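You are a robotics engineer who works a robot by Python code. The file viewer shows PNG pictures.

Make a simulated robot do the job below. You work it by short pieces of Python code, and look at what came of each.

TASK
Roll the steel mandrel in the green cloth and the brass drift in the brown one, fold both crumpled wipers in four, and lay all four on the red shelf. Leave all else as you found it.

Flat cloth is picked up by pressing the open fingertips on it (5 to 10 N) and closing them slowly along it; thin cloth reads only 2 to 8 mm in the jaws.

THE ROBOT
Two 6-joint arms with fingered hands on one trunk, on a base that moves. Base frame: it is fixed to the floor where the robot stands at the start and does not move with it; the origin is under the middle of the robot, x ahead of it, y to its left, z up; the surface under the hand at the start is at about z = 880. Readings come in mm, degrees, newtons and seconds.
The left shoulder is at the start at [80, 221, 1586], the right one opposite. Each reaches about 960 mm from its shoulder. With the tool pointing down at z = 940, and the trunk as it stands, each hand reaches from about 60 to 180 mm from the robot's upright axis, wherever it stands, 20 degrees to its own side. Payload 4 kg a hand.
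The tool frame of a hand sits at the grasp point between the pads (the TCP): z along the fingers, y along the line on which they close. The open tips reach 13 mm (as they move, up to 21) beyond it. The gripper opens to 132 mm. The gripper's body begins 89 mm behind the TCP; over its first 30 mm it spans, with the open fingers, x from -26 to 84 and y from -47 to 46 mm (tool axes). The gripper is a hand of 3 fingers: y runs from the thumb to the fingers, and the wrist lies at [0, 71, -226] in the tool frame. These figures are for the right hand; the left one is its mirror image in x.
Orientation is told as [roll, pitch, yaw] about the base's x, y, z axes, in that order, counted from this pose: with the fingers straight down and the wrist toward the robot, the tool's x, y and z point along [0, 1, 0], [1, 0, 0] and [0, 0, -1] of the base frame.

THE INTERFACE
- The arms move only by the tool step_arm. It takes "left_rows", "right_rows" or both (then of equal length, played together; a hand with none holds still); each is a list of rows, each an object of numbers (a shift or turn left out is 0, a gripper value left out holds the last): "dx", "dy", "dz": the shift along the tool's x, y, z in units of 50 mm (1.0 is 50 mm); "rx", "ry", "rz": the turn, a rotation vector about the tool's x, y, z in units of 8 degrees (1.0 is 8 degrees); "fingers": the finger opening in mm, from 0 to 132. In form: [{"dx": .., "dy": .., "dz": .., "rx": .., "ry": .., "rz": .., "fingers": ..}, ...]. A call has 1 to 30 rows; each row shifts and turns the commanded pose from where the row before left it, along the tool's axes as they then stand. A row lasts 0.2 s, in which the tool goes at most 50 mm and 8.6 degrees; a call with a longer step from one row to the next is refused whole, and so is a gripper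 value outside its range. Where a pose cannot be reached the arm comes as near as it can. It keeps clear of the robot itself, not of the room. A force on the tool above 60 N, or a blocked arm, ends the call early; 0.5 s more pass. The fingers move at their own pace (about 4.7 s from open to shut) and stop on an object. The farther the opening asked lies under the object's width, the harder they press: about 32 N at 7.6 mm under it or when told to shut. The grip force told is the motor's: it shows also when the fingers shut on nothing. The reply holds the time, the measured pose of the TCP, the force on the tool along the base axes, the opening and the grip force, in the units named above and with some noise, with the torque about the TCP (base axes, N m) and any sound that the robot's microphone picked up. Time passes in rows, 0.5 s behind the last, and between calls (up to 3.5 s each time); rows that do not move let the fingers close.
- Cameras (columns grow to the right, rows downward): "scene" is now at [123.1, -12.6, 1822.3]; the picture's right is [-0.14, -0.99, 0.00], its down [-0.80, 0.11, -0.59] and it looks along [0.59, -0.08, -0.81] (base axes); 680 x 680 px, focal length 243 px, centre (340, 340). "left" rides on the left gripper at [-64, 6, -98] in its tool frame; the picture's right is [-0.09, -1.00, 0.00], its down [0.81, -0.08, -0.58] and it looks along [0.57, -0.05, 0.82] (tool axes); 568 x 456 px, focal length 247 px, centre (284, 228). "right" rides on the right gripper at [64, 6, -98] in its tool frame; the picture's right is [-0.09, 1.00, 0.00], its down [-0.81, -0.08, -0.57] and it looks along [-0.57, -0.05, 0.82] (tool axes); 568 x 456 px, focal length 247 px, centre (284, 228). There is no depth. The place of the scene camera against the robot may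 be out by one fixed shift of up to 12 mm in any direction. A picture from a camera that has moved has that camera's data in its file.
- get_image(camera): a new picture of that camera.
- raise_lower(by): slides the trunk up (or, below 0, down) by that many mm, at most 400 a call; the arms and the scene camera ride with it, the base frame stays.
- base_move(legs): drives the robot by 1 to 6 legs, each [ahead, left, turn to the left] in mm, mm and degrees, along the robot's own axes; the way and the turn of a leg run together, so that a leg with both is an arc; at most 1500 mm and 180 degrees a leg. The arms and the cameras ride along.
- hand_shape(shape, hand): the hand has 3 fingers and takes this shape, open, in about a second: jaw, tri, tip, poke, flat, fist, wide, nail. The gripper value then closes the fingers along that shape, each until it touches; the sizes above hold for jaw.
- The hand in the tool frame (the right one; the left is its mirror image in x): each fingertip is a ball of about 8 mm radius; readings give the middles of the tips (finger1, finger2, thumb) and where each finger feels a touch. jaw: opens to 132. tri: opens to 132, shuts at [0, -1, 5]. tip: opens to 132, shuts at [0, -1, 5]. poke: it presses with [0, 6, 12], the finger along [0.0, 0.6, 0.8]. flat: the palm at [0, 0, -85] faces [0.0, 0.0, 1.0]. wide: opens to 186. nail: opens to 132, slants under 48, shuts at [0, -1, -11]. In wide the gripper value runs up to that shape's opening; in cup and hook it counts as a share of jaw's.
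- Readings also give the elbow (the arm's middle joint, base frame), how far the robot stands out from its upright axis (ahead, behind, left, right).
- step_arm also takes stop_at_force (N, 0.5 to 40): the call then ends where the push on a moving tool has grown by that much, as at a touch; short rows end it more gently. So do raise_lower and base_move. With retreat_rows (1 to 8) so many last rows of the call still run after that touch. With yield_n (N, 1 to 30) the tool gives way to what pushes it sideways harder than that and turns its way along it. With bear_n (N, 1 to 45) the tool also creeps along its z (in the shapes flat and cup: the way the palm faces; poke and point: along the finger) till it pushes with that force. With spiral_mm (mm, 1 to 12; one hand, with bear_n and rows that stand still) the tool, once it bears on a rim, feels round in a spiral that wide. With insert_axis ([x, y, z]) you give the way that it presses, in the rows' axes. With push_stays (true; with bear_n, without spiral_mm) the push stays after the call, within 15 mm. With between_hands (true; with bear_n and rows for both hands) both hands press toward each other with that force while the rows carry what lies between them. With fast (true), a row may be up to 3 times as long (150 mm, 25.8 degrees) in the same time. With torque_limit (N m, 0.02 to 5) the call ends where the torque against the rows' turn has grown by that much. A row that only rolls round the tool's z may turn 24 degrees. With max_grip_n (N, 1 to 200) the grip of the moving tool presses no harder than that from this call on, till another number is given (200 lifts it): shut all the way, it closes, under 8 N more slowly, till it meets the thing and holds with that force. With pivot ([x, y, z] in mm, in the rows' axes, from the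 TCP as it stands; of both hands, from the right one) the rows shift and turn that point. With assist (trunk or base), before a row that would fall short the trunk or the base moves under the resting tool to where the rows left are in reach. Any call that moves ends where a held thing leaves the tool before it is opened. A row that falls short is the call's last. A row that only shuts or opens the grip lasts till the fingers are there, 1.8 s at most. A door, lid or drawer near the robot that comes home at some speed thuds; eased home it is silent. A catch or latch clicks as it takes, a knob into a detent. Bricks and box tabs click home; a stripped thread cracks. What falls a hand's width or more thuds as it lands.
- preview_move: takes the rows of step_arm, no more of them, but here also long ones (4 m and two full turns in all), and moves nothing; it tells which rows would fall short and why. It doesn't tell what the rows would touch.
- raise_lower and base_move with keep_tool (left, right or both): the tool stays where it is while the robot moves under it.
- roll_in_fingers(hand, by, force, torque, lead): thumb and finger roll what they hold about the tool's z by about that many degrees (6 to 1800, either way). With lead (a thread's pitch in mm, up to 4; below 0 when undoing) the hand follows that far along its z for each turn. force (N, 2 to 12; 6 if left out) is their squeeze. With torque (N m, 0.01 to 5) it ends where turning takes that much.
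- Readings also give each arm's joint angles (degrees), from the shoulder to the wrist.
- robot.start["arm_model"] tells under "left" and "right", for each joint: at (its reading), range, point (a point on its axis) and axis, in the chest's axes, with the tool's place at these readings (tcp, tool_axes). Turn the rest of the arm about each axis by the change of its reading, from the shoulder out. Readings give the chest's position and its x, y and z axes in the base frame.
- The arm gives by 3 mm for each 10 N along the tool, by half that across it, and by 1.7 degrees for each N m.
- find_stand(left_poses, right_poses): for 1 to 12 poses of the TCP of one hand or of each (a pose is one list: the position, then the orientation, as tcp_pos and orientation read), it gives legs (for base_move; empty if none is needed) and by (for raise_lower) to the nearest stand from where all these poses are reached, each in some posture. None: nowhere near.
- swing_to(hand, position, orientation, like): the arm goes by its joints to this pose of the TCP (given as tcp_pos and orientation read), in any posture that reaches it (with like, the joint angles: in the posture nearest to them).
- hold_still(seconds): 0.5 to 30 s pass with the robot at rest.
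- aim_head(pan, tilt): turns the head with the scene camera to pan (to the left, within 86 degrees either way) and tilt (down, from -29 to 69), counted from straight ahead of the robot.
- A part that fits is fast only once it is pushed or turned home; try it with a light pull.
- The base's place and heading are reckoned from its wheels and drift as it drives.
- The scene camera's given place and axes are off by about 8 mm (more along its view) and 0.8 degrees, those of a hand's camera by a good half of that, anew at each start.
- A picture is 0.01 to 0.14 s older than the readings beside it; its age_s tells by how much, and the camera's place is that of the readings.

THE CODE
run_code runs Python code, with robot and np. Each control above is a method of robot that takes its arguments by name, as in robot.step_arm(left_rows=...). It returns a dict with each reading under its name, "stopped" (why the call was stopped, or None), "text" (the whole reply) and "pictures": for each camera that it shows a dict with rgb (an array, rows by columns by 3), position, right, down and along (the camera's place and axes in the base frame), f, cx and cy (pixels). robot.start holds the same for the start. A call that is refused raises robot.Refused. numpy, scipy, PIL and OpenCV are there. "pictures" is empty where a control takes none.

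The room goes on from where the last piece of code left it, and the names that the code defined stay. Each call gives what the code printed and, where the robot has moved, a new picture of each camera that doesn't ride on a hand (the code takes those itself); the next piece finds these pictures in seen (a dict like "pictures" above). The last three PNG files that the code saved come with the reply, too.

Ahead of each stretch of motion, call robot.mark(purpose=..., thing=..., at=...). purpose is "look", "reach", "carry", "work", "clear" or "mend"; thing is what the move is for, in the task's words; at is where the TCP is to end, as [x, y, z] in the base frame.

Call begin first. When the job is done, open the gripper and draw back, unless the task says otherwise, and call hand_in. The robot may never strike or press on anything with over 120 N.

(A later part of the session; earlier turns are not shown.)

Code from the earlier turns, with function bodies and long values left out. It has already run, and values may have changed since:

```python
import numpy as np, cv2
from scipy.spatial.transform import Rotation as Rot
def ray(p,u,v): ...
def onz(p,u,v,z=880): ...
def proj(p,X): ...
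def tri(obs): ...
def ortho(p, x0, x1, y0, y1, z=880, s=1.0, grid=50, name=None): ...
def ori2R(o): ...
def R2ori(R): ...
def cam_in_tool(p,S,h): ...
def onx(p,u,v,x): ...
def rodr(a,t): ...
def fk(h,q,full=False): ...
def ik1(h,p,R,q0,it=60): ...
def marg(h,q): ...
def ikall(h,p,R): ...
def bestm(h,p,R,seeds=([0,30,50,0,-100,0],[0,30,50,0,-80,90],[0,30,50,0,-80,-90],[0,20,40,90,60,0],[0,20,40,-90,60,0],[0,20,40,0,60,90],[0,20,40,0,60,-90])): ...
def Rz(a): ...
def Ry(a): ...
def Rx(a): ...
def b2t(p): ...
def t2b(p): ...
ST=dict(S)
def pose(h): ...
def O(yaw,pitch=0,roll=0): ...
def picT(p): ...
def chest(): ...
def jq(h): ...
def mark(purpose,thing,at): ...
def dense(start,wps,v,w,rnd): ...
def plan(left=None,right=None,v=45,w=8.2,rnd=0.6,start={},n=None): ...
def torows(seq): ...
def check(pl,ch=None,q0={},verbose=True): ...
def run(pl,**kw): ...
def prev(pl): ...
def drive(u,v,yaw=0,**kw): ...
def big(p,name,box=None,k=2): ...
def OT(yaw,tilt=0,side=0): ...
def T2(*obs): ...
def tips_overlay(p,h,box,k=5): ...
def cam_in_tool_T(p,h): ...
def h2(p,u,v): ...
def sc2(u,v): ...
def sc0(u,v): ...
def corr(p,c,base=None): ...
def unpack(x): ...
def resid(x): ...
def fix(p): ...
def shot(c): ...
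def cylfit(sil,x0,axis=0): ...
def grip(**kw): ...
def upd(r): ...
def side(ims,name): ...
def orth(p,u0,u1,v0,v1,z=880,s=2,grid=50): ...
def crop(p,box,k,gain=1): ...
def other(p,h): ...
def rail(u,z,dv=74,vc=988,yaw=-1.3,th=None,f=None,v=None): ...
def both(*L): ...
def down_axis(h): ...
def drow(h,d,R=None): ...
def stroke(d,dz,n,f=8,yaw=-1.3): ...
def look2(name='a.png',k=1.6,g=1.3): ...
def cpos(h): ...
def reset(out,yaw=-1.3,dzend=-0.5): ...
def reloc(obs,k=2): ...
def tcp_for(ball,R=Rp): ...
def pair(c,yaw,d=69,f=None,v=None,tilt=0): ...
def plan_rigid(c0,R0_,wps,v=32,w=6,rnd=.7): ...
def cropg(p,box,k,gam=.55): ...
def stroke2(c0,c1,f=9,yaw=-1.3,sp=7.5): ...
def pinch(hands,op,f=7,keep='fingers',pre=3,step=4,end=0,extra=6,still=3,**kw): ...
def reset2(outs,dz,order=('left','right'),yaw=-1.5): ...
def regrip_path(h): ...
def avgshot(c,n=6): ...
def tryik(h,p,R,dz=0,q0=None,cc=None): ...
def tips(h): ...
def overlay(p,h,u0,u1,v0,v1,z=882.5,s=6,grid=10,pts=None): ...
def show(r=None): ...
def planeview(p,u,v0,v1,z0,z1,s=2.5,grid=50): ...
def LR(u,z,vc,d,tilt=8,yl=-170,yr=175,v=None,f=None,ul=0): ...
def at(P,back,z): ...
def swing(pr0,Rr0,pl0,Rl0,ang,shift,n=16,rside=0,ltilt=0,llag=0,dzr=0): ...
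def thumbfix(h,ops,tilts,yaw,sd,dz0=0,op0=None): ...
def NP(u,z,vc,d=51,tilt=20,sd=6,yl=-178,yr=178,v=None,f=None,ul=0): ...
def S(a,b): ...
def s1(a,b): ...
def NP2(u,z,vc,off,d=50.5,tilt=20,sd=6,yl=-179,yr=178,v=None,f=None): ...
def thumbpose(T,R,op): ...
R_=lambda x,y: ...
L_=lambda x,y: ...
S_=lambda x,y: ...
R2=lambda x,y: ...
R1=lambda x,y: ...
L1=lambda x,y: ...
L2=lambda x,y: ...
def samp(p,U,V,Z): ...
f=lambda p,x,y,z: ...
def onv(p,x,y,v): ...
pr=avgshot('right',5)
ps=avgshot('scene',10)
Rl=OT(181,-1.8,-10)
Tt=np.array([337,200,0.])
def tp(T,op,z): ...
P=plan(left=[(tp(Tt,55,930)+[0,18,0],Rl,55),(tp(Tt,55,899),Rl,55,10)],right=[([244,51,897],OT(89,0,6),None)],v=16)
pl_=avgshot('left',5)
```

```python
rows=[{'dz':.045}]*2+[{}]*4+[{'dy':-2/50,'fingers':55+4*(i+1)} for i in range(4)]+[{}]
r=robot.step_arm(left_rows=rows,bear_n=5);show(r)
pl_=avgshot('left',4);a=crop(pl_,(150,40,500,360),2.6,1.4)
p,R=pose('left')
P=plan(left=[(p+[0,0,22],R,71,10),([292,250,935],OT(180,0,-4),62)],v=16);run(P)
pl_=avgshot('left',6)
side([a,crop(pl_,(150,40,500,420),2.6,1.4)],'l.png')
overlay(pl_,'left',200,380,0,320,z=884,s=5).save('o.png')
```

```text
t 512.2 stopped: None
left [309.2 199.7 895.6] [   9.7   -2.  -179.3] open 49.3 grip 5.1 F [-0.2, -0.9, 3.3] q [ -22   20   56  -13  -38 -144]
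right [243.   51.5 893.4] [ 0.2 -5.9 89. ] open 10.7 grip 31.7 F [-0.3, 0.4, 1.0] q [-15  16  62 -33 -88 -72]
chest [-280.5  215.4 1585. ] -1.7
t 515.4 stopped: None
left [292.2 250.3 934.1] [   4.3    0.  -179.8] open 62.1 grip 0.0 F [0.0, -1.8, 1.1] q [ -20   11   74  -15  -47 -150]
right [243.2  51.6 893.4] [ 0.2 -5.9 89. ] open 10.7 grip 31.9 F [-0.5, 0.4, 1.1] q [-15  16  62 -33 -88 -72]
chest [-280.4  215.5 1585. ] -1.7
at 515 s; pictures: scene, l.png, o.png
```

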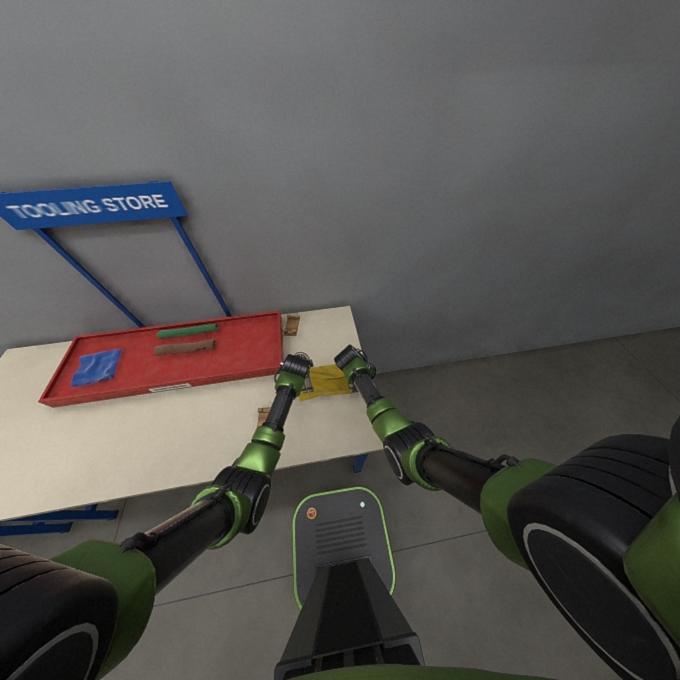

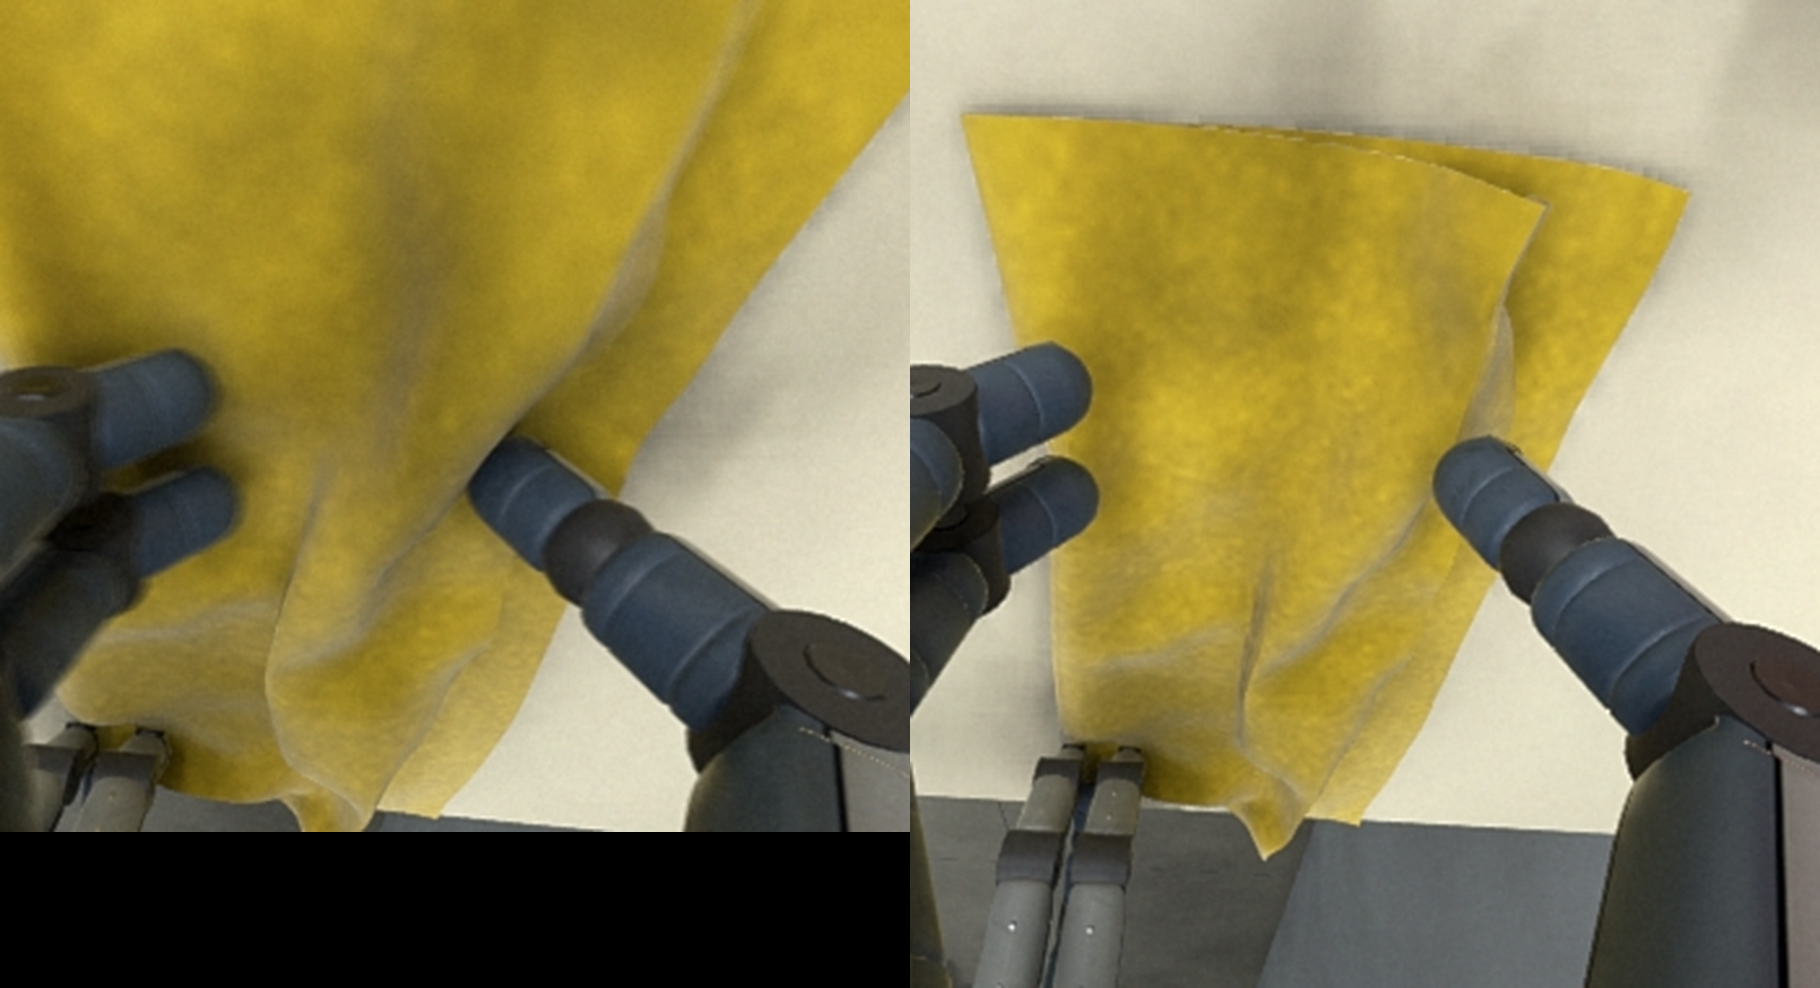

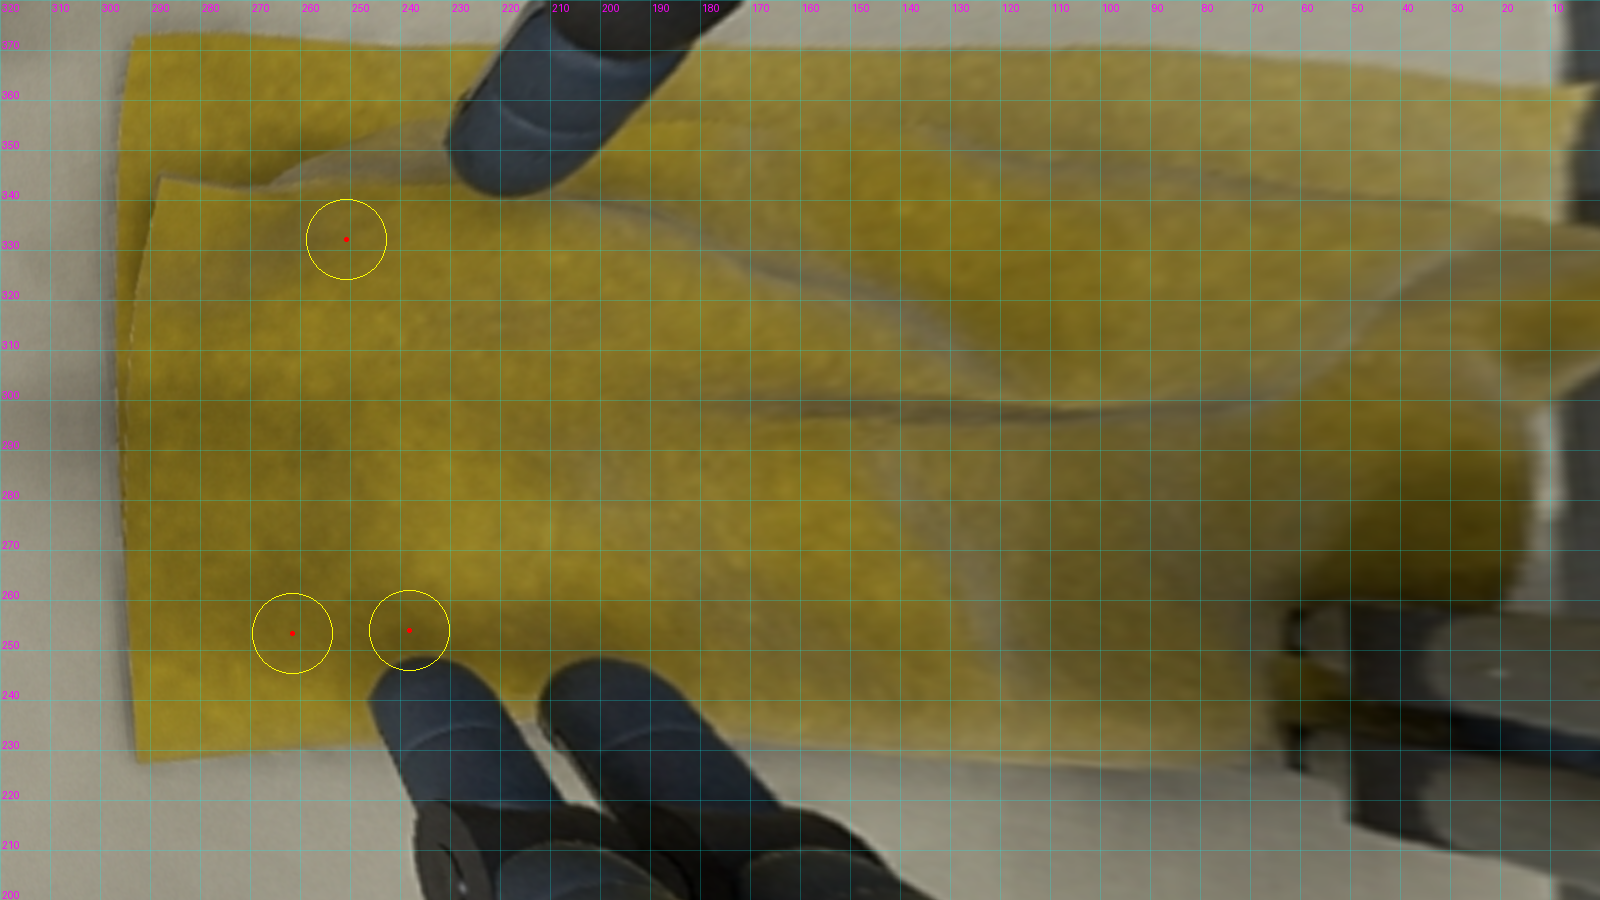

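```python
Rl=OT(180);pl0=np.array([305,268,897.])
P=plan(left=[([303,266,922],Rl,96,5),(pl0,Rl,96,9)],v=14);check(P)
pr0,Rr0=pose('right');pr0=pr0.copy()
def swing2(pr0,Rr0,pl0,Rl0,ang,shift,n=18,rside=12,ltilt=12):
    S=swing(pr0,OT(89),pl0,Rl0,ang,shift,n=n,rside=rside,ltilt=ltilt)
    dv=Rot.from_matrix(OT(89).T@Rr0).as_rotvec()
    S['right']=[(p,R@Rot.from_rotvec(dv*(1-i/n)).as_matrix(),None) for i,(p,R,_) in enumerate(S['right'])]
    return S
for ang,sh,lt in((76,[50,22,0],12),(80,[50,22,0],12),(76,[50,22,0],6),(76,[70,30,0],8)):
    S=swing2(pr0,Rr0,pl0,Rl,ang,sh,ltilt=lt);print(ang,sh,lt,np.round(S['left'][-1][0]));check(S)
```

```text
left rows 11 err 0.0 margin 22.2 jump 2 qend [ -19   16   60  -21  -40 -147] wrist [ 234.  268. 1118.]
76 [50, 22, 0] 12 [ 98. 186. 897.]
left rows 18 err 0.0 margin 17.3 jump 14 qend [-51   3  77 -37 -98 -46] wrist [  36.  129. 1113.]
right rows 18 err 0.0 margin 24.1 jump 6 qend [  -9   10   67   -9  -36 -148] wrist [ 213.   47. 1109.]
arm gap 116
80 [50, 22, 0] 12 [ 91. 172. 897.]
left rows 18 err 0.0 margin 14.2 jump 14 qend [ -53    5   74  -35 -101  -41] wrist [  33.  111. 1113.]
right rows 18 err 0.0 margin 16.3 jump 7 qend [  -8   11   66   -4  -36 -156] wrist [ 215.   41. 1109.]
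arm gap 106
76 [50, 22, 0] 6 [ 98. 186. 897.]
left rows 18 err 0.0 margin 15.0 jump 14 qend [ -49    6   74  -35 -100  -51] wrist [  58.  123. 1116.]
right rows 18 err 0.0 margin 24.1 jump 6 qend [  -9   10   67   -9  -36 -148] wrist [ 213.   47. 1109.]
arm gap 104
76 [70, 30, 0] 8 [118. 194. 897.]
left rows 18 err 0.0 margin 17.7 jump 14 qend [-46   6  74 -37 -97 -52] wrist [  71.  133. 1115.]
right rows 18 err 0.0 margin 25.7 jump 6 qend [ -10   14   61  -10  -35 -146] wrist [ 233.   55. 1109.]
arm gap 111
at 515 s; pictures: none, as the robot has not moved
```

```python
for yl,p0,ang,sh,lt,rs in((162,[307,258,897],76,[50,22,0],12,14),(162,[307,258,897],76,[60,10,0],14,16),(162,[307,258,897],72,[55,15,0],12,14),(180,[305,268,897],72,[50,15,0],14,16)):
    S=swing2(pr0,Rr0,np.array(p0,float),OT(yl),ang,sh,ltilt=lt,rside=rs);print(yl,ang,sh,lt,rs,np.round(S['left'][-1][0]));check(S)
```

```text
162 76 [50, 22, 0] 12 14 [108. 185. 897.]
left rows 18 err 21.8 margin 0.0 jump 22 qend [-49   0  80 -41 -86 -61] wrist [  31.  150. 1113.]
right rows 18 err 0.0 margin 22.0 jump 7 qend [  -8   10   67   -6  -35 -150] wrist [ 211.   39. 1107.]
arm gap 140
162 76 [60, 10, 0] 14 16 [118. 173. 897.]
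left rows 18 err 21.8 margin 0.0 jump 22 qend [-50   1  78 -42 -84 -59] wrist [  35.  142. 1111.]
right rows 18 err 0.0 margin 16.8 jump 7 qend [  -5   11   65   -1  -33 -155] wrist [ 219.   20. 1105.]
arm gap 146
162 72 [55, 15, 0] 12 14 [122. 191. 897.]
left rows 18 err 21.8 margin 0.0 jump 22 qend [-47  -1  80 -42 -82 -66] wrist [  42.  161. 1113.]
right rows 18 err 0.0 margin 28.4 jump 6 qend [  -8   10   66  -10  -35 -144] wrist [ 214.   38. 1107.]
arm gap 149
180 72 [50, 15, 0] 14 16 [106. 192. 897.]
left rows 18 err 0.0 margin 21.5 jump 14 qend [-50   1  78 -40 -94 -49] wrist [  33.  142. 1111.]
right rows 18 err 0.0 margin 26.5 jump 6 qend [  -7    9   68   -7  -34 -146] wrist [ 206.   31. 1105.]
arm gap 136
at 515 s; pictures: none, as the robot has not moved
```

```python
Rl=OT(171);pl0=np.array([306,264,897.])
mark('reach','yellow wiper',pl0)
P=plan(left=[([303,262,924],Rl,95,4),(pl0,Rl,96,9)],v=14);check(P);run(P)
a=overlay(avgshot('left',4),'left',200,380,160,320,z=884,s=5)
S=swing2(pose('right')[0],pose('right')[1],*pose('left'),76,[55,12,0],ltilt=13,rside=15);check(S);prev(S)
a.save('o.png')
```

```text
left rows 11 err 0.0 margin 9.1 jump 3 qend [ -18   16   60  -12  -37 -162] wrist [ 236.  275. 1118.]
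t 517.9 stopped: None
left [306.2 264.1 897.6] [  0.   -0.1 170.9] open 96.5 grip 0.0 F [0.0, -1.0, 1.5] q [ -18   15   63  -11  -39 -163]
right [243.1  51.6 893.4] [ 0.2 -5.9 89. ] open 10.7 grip 32.1 F [0.0, 0.5, 1.2] q [-15  16  62 -33 -88 -72]
chest [-280.3  215.5 1585. ] -1.7
left rows 18 err 0.0 margin 9.6 jump 8 qend [-51   2  77 -40 -92 -53] wrist [  33.  131. 1113.]
right rows 18 err 0.0 margin 18.5 jump 7 qend [  -6   10   66   -3  -34 -153] wrist [ 215.   25. 1106.]
arm gap 132
every row is in reach
left fingertips at the last pose, as now bent (base frame): [[577.0, -300.0, 890.0], [598.0, -310.0, 894.0], [640.0, -206.0, 893.0]]
right fingertips at the last pose, as now bent (base frame): [[782.0, -394.0, 888.0], [790.0, -372.0, 894.0], [797.0, -388.0, 895.0]]
at 518 s; pictures: scene, o.png
```

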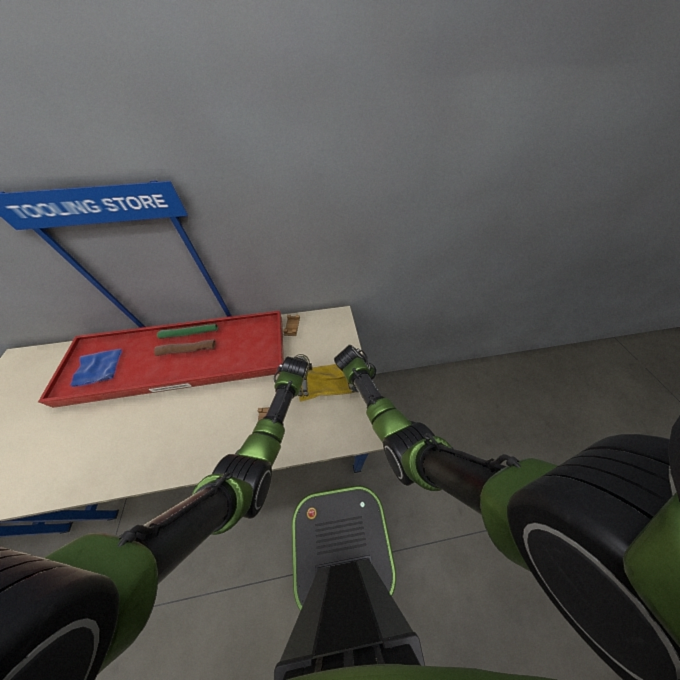

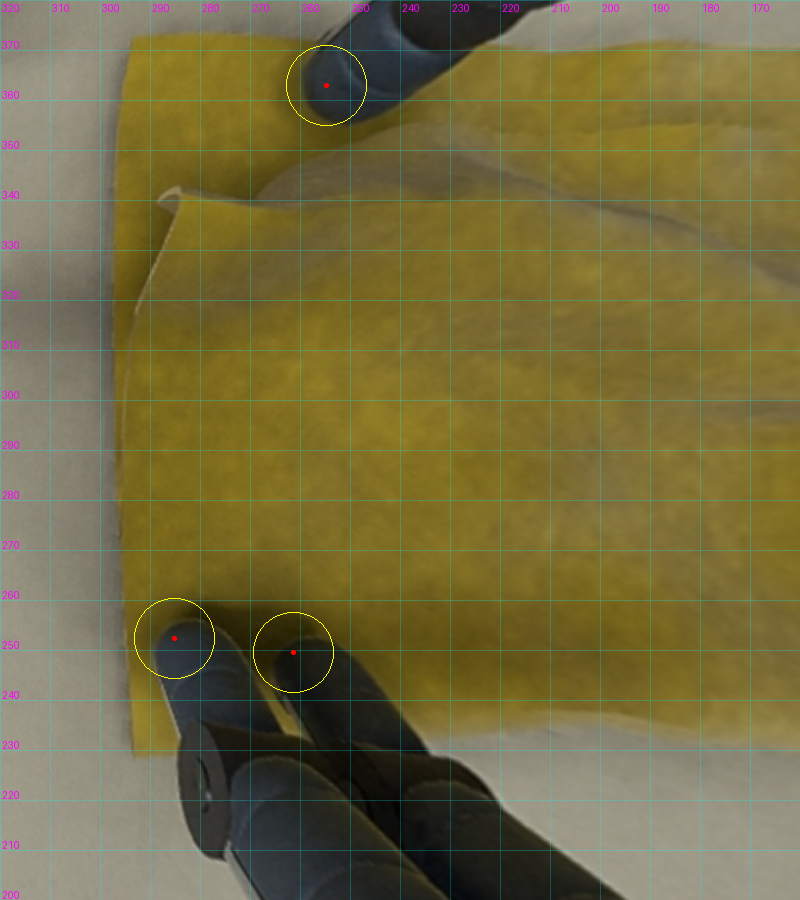

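```python
n=len(S['left'])-1
S['left']=[(p,R@Rx(-1.4*(i/n)**2),None) for i,(p,R,_) in enumerate(S['left'])]
rows={h:torows(s) for h,s in S.items()}
rows['left']=[{'dz':.04}]+[{}]*3+rows['left'];rows['right']=[{}]*4+rows['right']
mark('work','yellow wiper',S['left'][-1][0])
r=robot.step_arm(left_rows=rows['left'],right_rows=rows['right'],bear_n=4);show(r)
pl_=avgshot('left',5);pr=avgshot('right',5)
big(pl_,'l.png',None,2.4);big(pr,'r.png',None,2.4)
```

```text
t 522.9 stopped: None
left [106.  177.6 896.8] [  13.2   -1.6 -113.5] open 97.5 grip 0.0 F [1.1, 0.3, 4.5] q [-50   1  80 -39 -91 -54]
right [297.1  63.4 895.2] [-14.8  -0.2 165. ] open 10.4 grip 32.1 F [-1.1, 0.3, 5.6] q [  -6   10   69   -3  -36 -154]
chest [-282.7  215.3 1585.1] -1.7
at 523 s; pictures: scene, l.png, r.png
```

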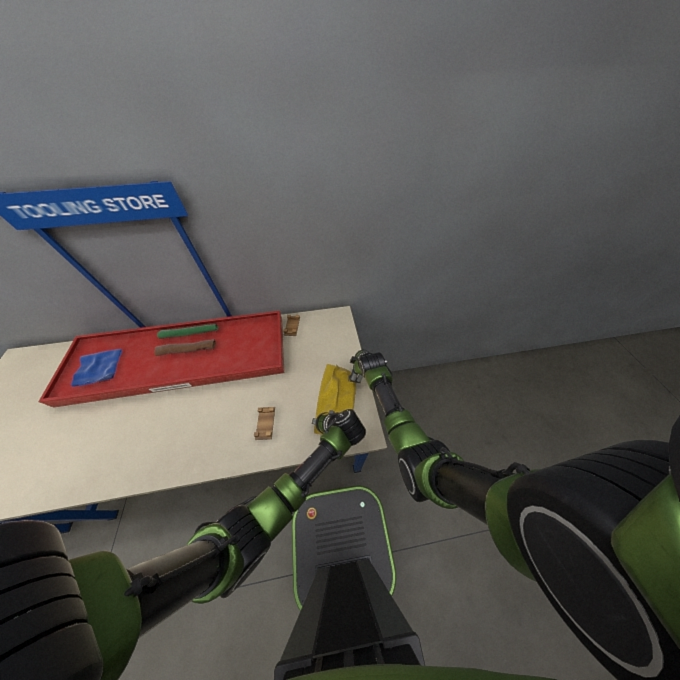

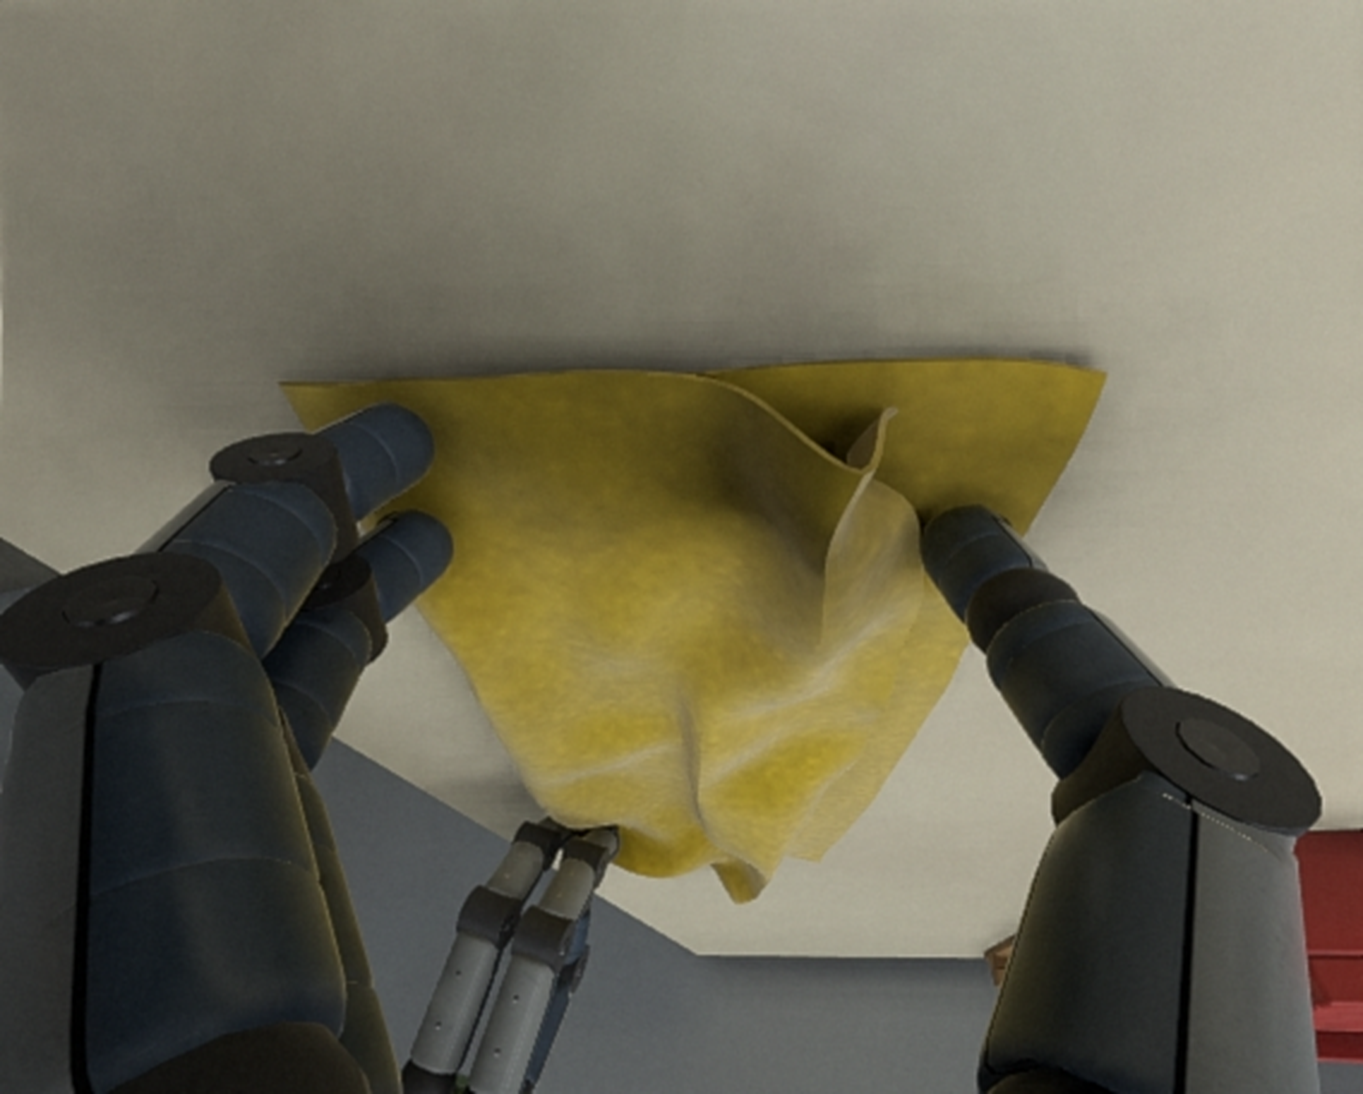

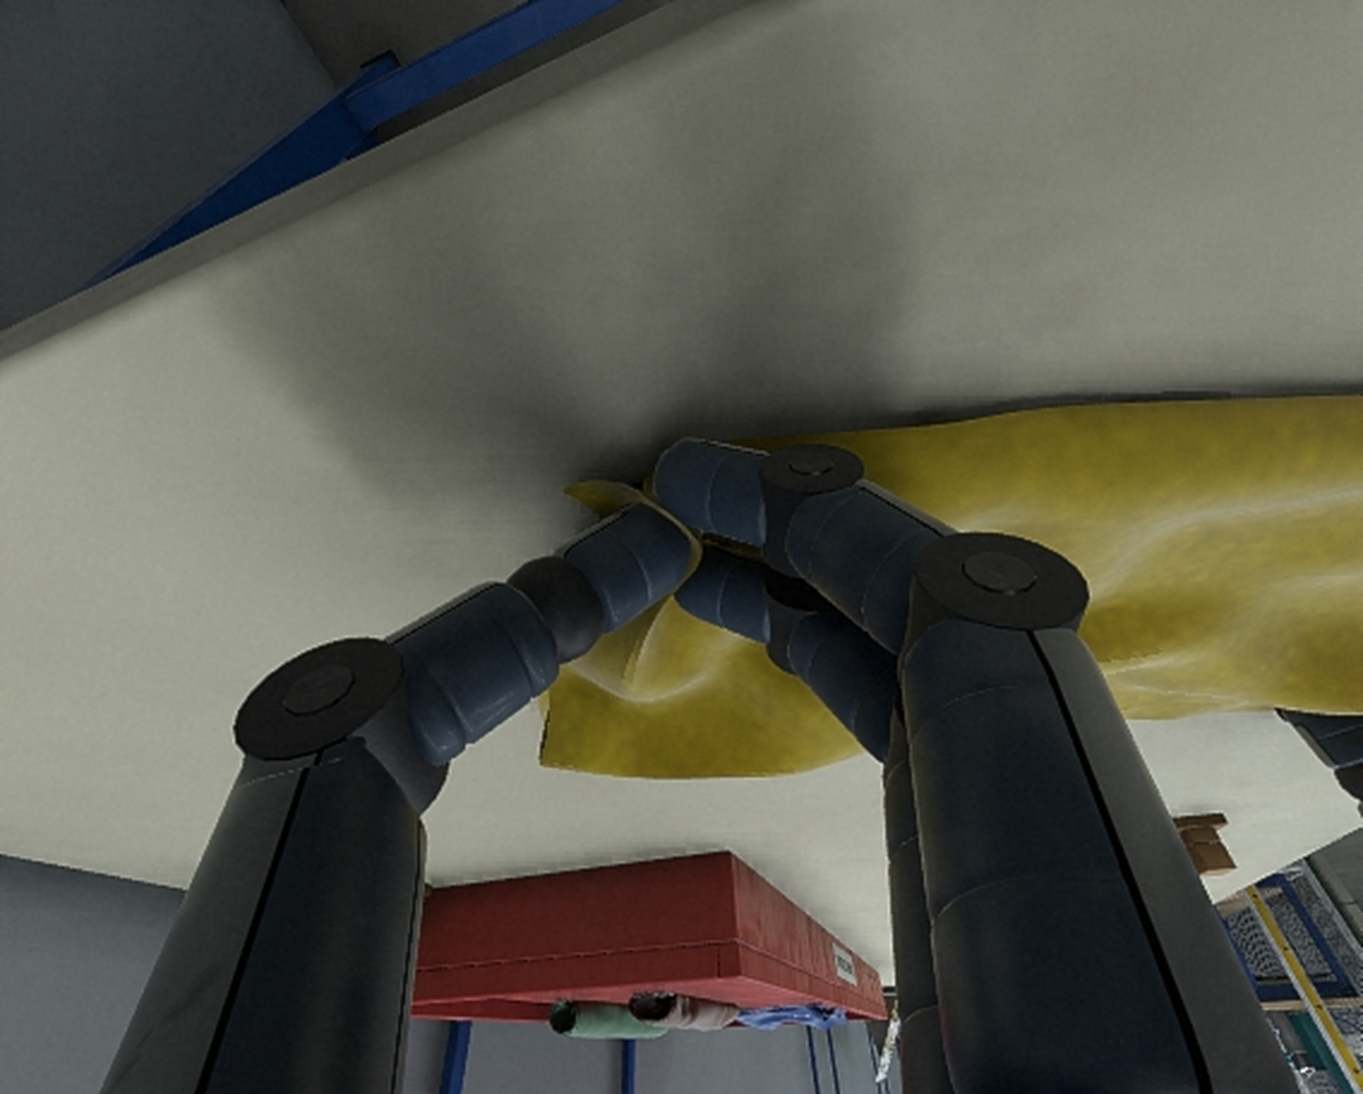

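```python
pB=pl_
for nm,q in dict(crease=(280,382),base=(710,375),foot=(893,410),low=(1105,373),lowedge=(965,650),lowfar=(822,860)).items(): print(nm,f(pl_,*q,883))
for z in (900,910,920): print('apex',f(pl_,862,470,z))
p,R=pose('left');Rl=OT(180+72)
mark('mend','yellow wiper',[100,222,935])
P=plan(left=[(p+[0,0,30],R,85,10),([100,222,938],Rl,40,7)],v=14);check(P);run(P)
pl_=avgshot('left',6);big(pl_,'l.png',None,2.4)
overlay(pl_,'left',40,240,120,280,z=883,s=5).save('o.png')
```

```text
crease [ 59.3 110.8 883. ]
base [ 79.9 186.9 883. ]
foot [ 95.9 216.5 883. ]
low [ 97.9 250.4 883. ]
lowedge [180.6 230.3 883. ]
lowfar [374.5 164.1 883. ]
apex [ 93.3 208.8 900. ]
apex [ 84.3 208.2 910. ]
apex [ 75.3 207.5 920. ]
left rows 13 err 0.0 margin 10.2 jump 2 qend [ -43    3   85  -36 -105  -67] wrist [  78.  155. 1159.]
t 526.1 stopped: None
left [100.1 220.7 936.6] [  -0.1    0.2 -108. ] open 40.6 grip 0.0 F [0.5, -0.6, 0.1] q [ -44    2   86  -36 -106  -67]
right [297.5  63.5 895.2] [-14.9  -0.2 165.1] open 10.4 grip 32.0 F [-0.7, 0.8, 5.4] q [  -6    9   69   -3  -36 -154]
chest [-282.1  215.2 1585.1] -1.7
at 526 s; pictures: scene, l.png, o.png
```

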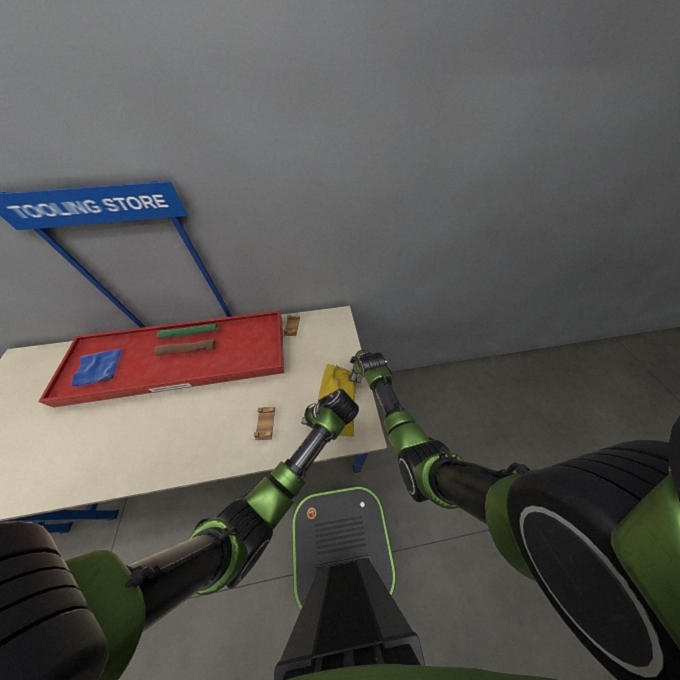

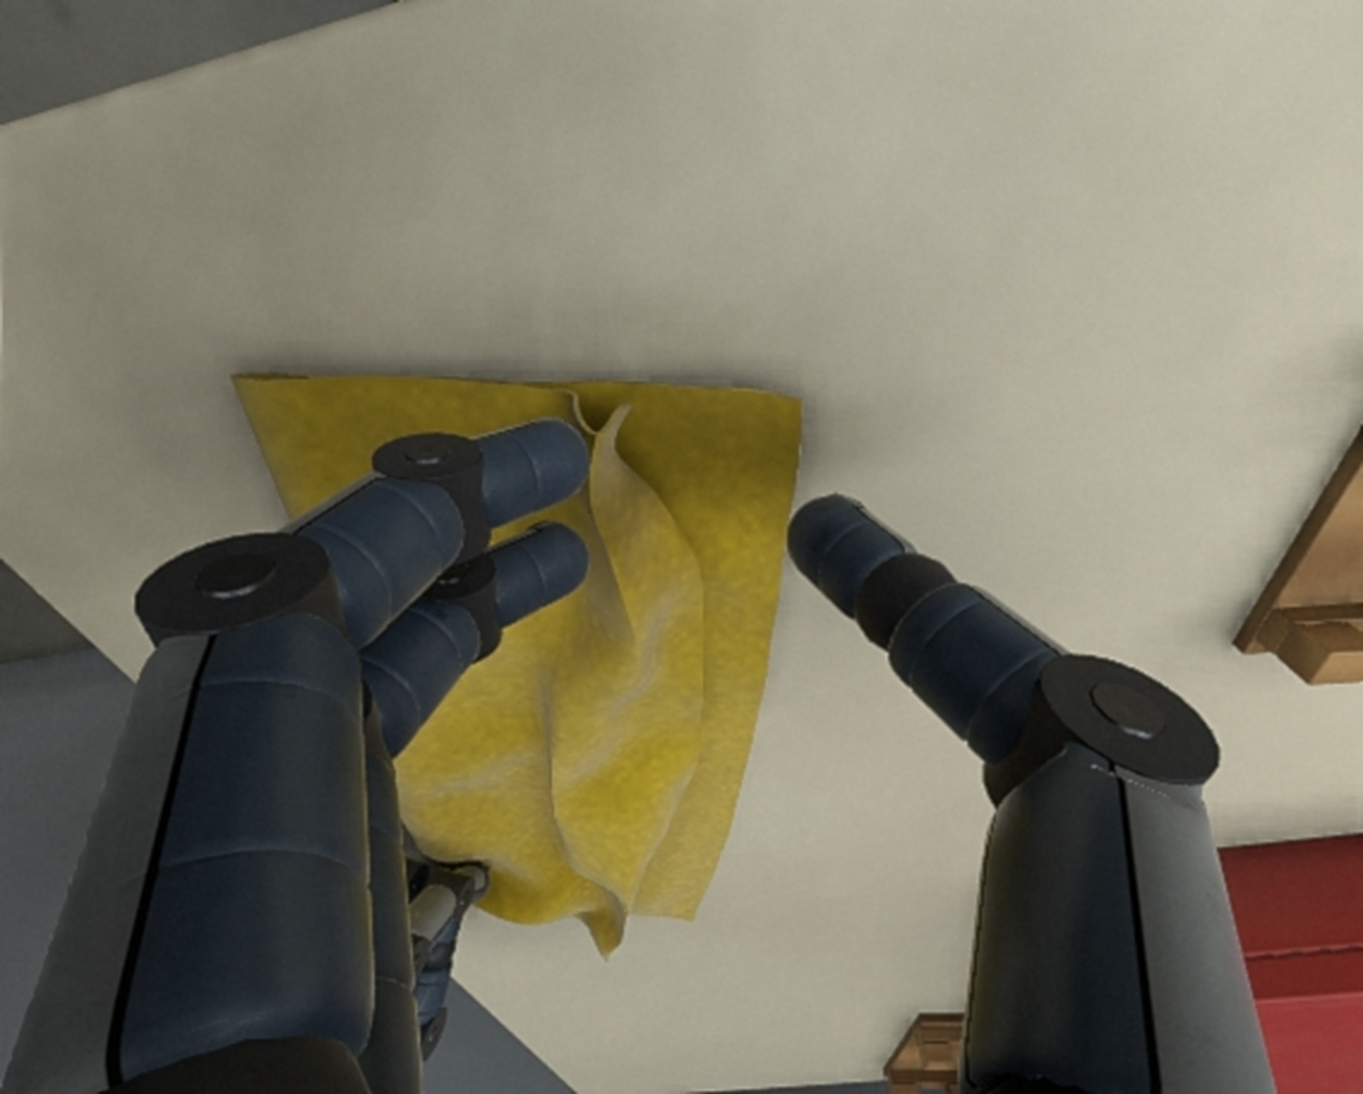

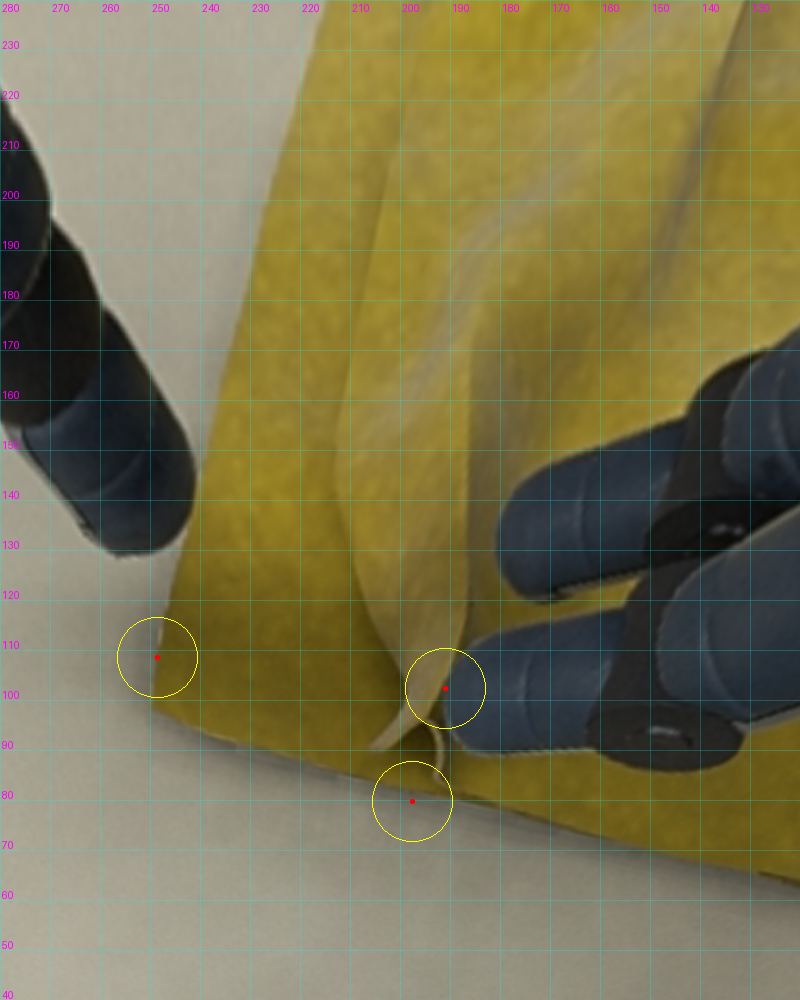

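```python
o=np.array([98,250,0.]);ew=np.array([.27,.963,0]);el=np.array([.963,-.27,0]);Rl=OT(254.3)
Q=lambda l,w,z:o+l*el+w*ew+[0,0,z]
P=plan(left=[(Q(22,-20,922),Rl,27,8),(Q(22,-25,898.5),Rl,27,5)],v=8);check(P)
mark('mend','yellow wiper',Q(22,-25,896))
run(P)
pl_=avgshot('left',6)
side([overlay(pl_,'left',60,200,150,270,z=883,s=6),crop(pl_,(170,130,400,340),4.5,1.5)],'o.png')
```

```text
left rows 11 err 0.0 margin 10.2 jump 2 qend [-42   6  74 -35 -99 -62] wrist [  93.  152. 1119.]
t 528.6 stopped: None
left [112.5 220.8 898.9] [  -0.2    0.2 -105.9] open 27.9 grip 0.0 F [1.3, 0.1, 0.8] q [ -42    5   76  -35 -101  -62]
right [297.5  63.5 895.2] [-14.9  -0.2 165.1] open 10.4 grip 32.3 F [-1.0, 0.7, 5.6] q [  -6    9   69   -3  -36 -154]
chest [-282.1  215.1 1585.1] -1.7
at 529 s; pictures: scene, o.png
```

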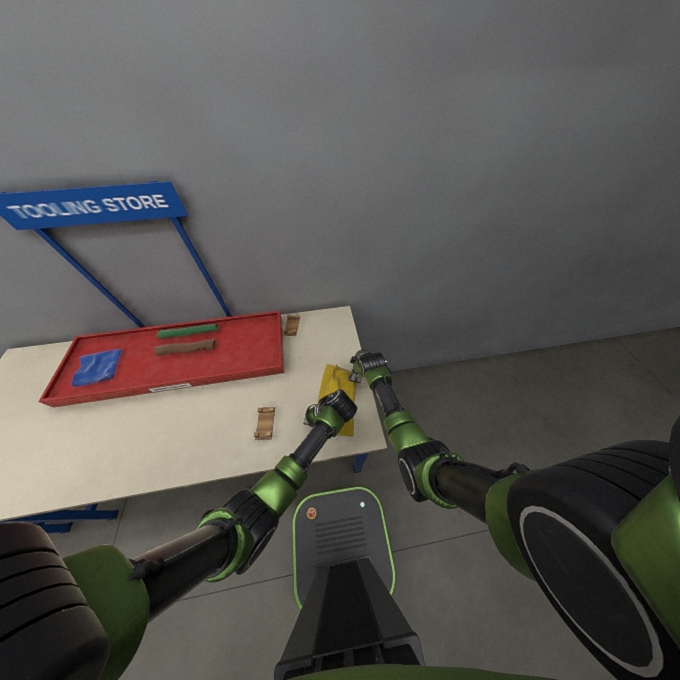

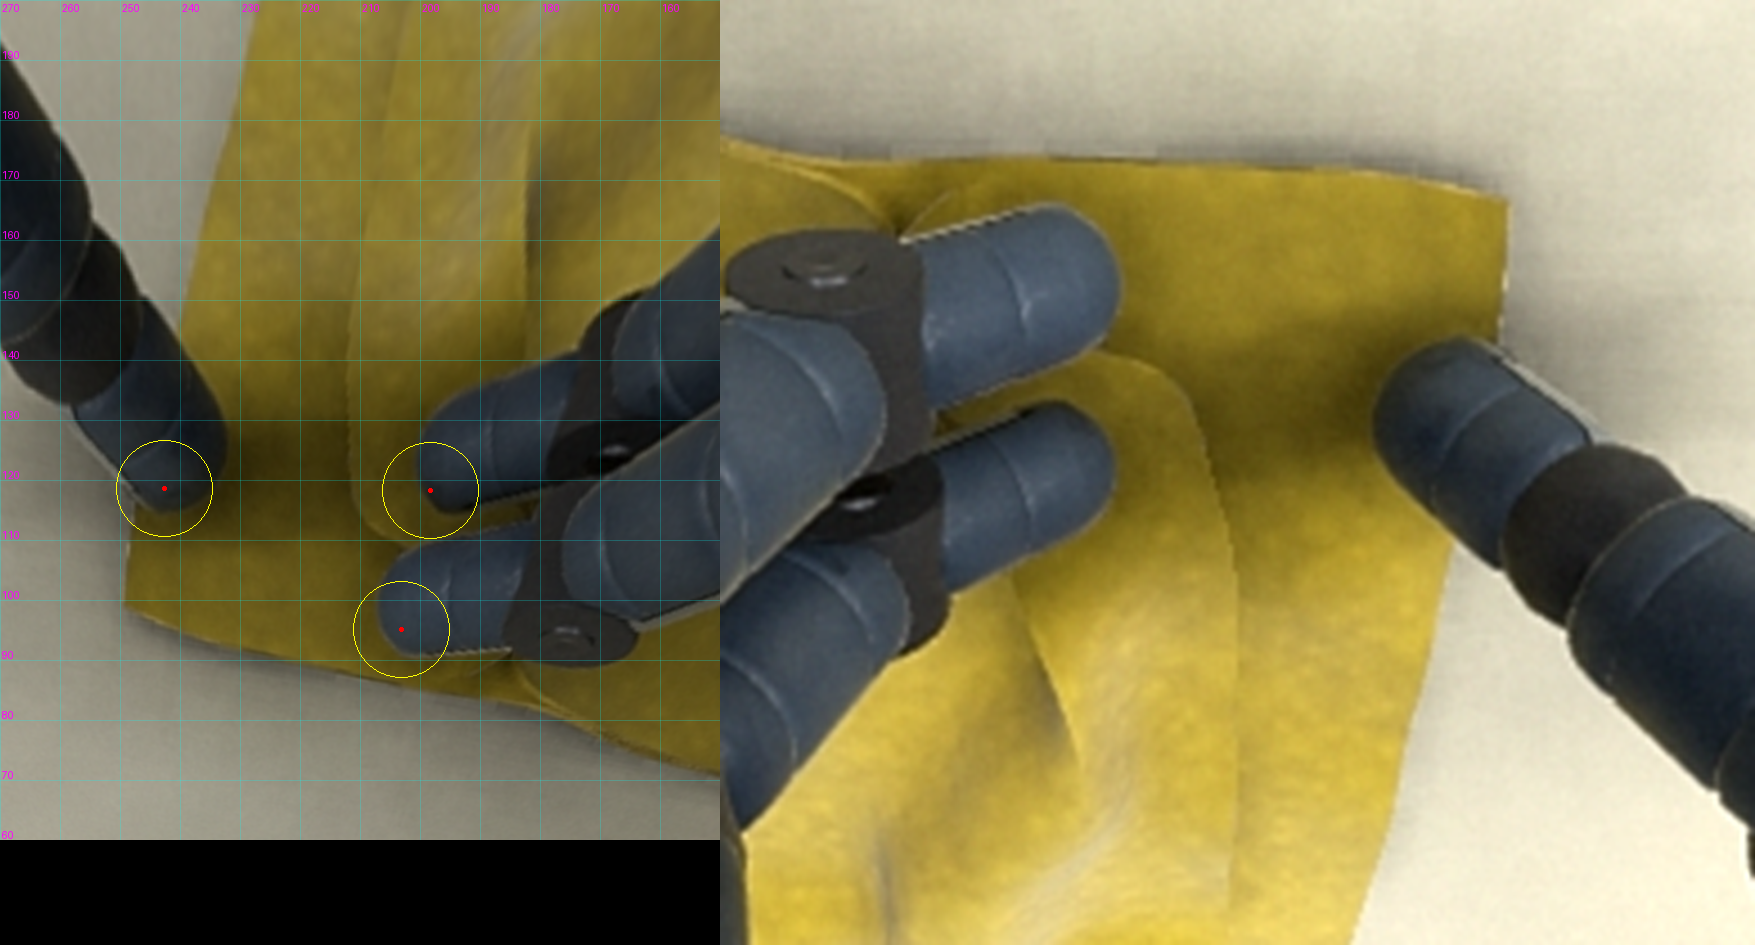

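```python
p,R=pose('left')
for s in (1,-1):
    R2=R@Ry(9*s)@Rx(-2.6);print(s,[np.round(p+R2@np.array(t),1) for t in ST['left_fingertips']])
    if (R2@np.array(ST['left_fingertips'][1]))[2]<(R2@np.array(ST['left_fingertips'][0]))[2]: Rk=R2
print(np.round(tips('left'),1))
P=plan(left=[(p+[1,-1,0],Rk,None)],right=[(pose('right')[0],pose('right')[1],None)],n=2);check(P);prev(P)
```

```text
1 [array([ 95.9, 202.7, 892.9]), array([118.7, 197.9, 896.5]), array([119.2, 242.1, 894.1])]
-1 [array([ 94.6, 203.1, 896.6]), array([117.5, 198.2, 892.8]), array([117.8, 242.5, 894.1])]
[[ 95.2 203.1 893.7]
 [118.3 198.2 893.7]
 [118.5 242.5 895.1]]
left rows 2 err 0.0 margin 13.2 jump 4 qend [ -39   11   67  -31 -102  -69] wrist [ 132.  151. 1119.]
right rows 2 err 0.0 margin 18.3 jump 3 qend [  -6   11   66   -3  -35 -154] wrist [ 215.   25. 1109.]
arm gap 134
every row is in reach
left fingertips at the last pose, as now bent (base frame): [[604.0, -230.0, 896.0], [626.0, -238.0, 892.0], [631.0, -193.0, 893.0]]
right fingertips at the last pose, as now bent (base frame): [[782.0, -394.0, 888.0], [789.0, -372.0, 894.0], [795.0, -388.0, 895.0]]
at 529 s; pictures: scene
```

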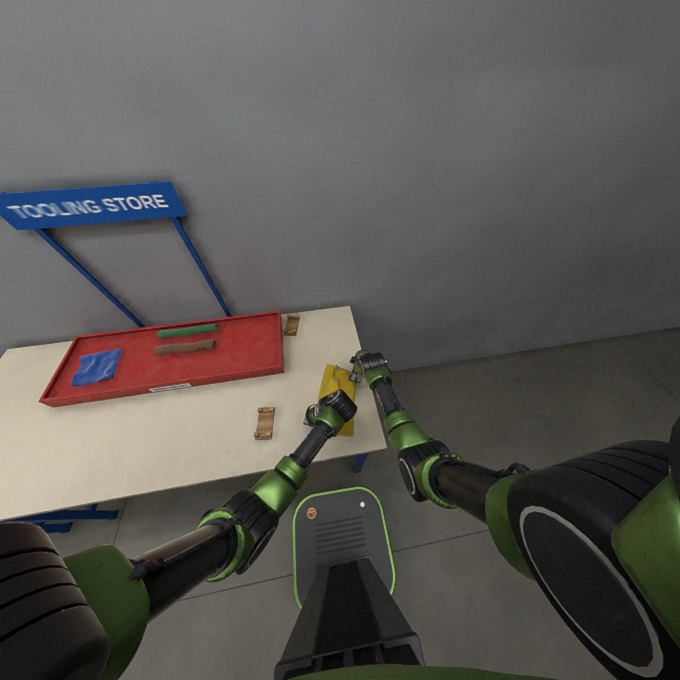

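```python
Rk=R@Ry(-9)@Rx(-3.6)
P=plan(left=[(p+[1,-1,-2.5],Rk,None)],n=2)
rows=torows(P['left'])+[{}]*4+[{'dy':-2/50,'fingers':28-4*(i+1)} for i in range(5)]+[{}]
mark('mend','yellow wiper',Q(22,-15,896))
r=robot.step_arm(left_rows=rows,bear_n=5);show(r)
pl_=avgshot('left',4);a=crop(pl_,(150,110,400,360),3.6,1.5)
p,R=pose('left')
P=plan(left=[(p+[0,0,16],R,None,8),([135,232,940],OT(240),26,12)],v=14);check(P);run(P)
pl_=avgshot('left',6)
side([a,crop(pl_,(110,90,400,400),3.2,1.5)],'l.png')
overlay(pl_,'left',40,400,40,280,z=883,s=4).save('o.png')
```

```text
t 531.7 stopped: None
left [116.9 228.8 895.7] [  -8.8   -3.5 -105.1] open 7.3 grip 0.1 F [0.3, 1.2, 13.4] q [ -37    9   71  -30 -102  -70]
right [297.5  63.5 895.2] [-14.9  -0.1 165.1] open 10.4 grip 31.8 F [0.2, 0.5, 5.0] q [  -6   10   69   -3  -36 -154]
chest [-283.   215.2 1585.2] -1.7
left rows 8 err 0.0 margin 13.0 jump 4 qend [-39   3  84 -39 -95 -80] wrist [ 100.  171. 1161.]
t 533.7 stopped: None
left [134.  232.6 935.3] [  -0.4    0.1 -120. ] open 25.4 grip 0.0 F [0.8, -0.2, -0.1] q [-40   3  85 -39 -96 -80]
right [297.7  63.5 895.2] [-14.9  -0.2 165.1] open 10.4 grip 32.2 F [-0.4, 0.8, 5.1] q [  -6    9   69   -3  -36 -154]
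chest [-281.9  215.2 1585.1] -1.7
at 534 s; pictures: scene, l.png, o.png
```

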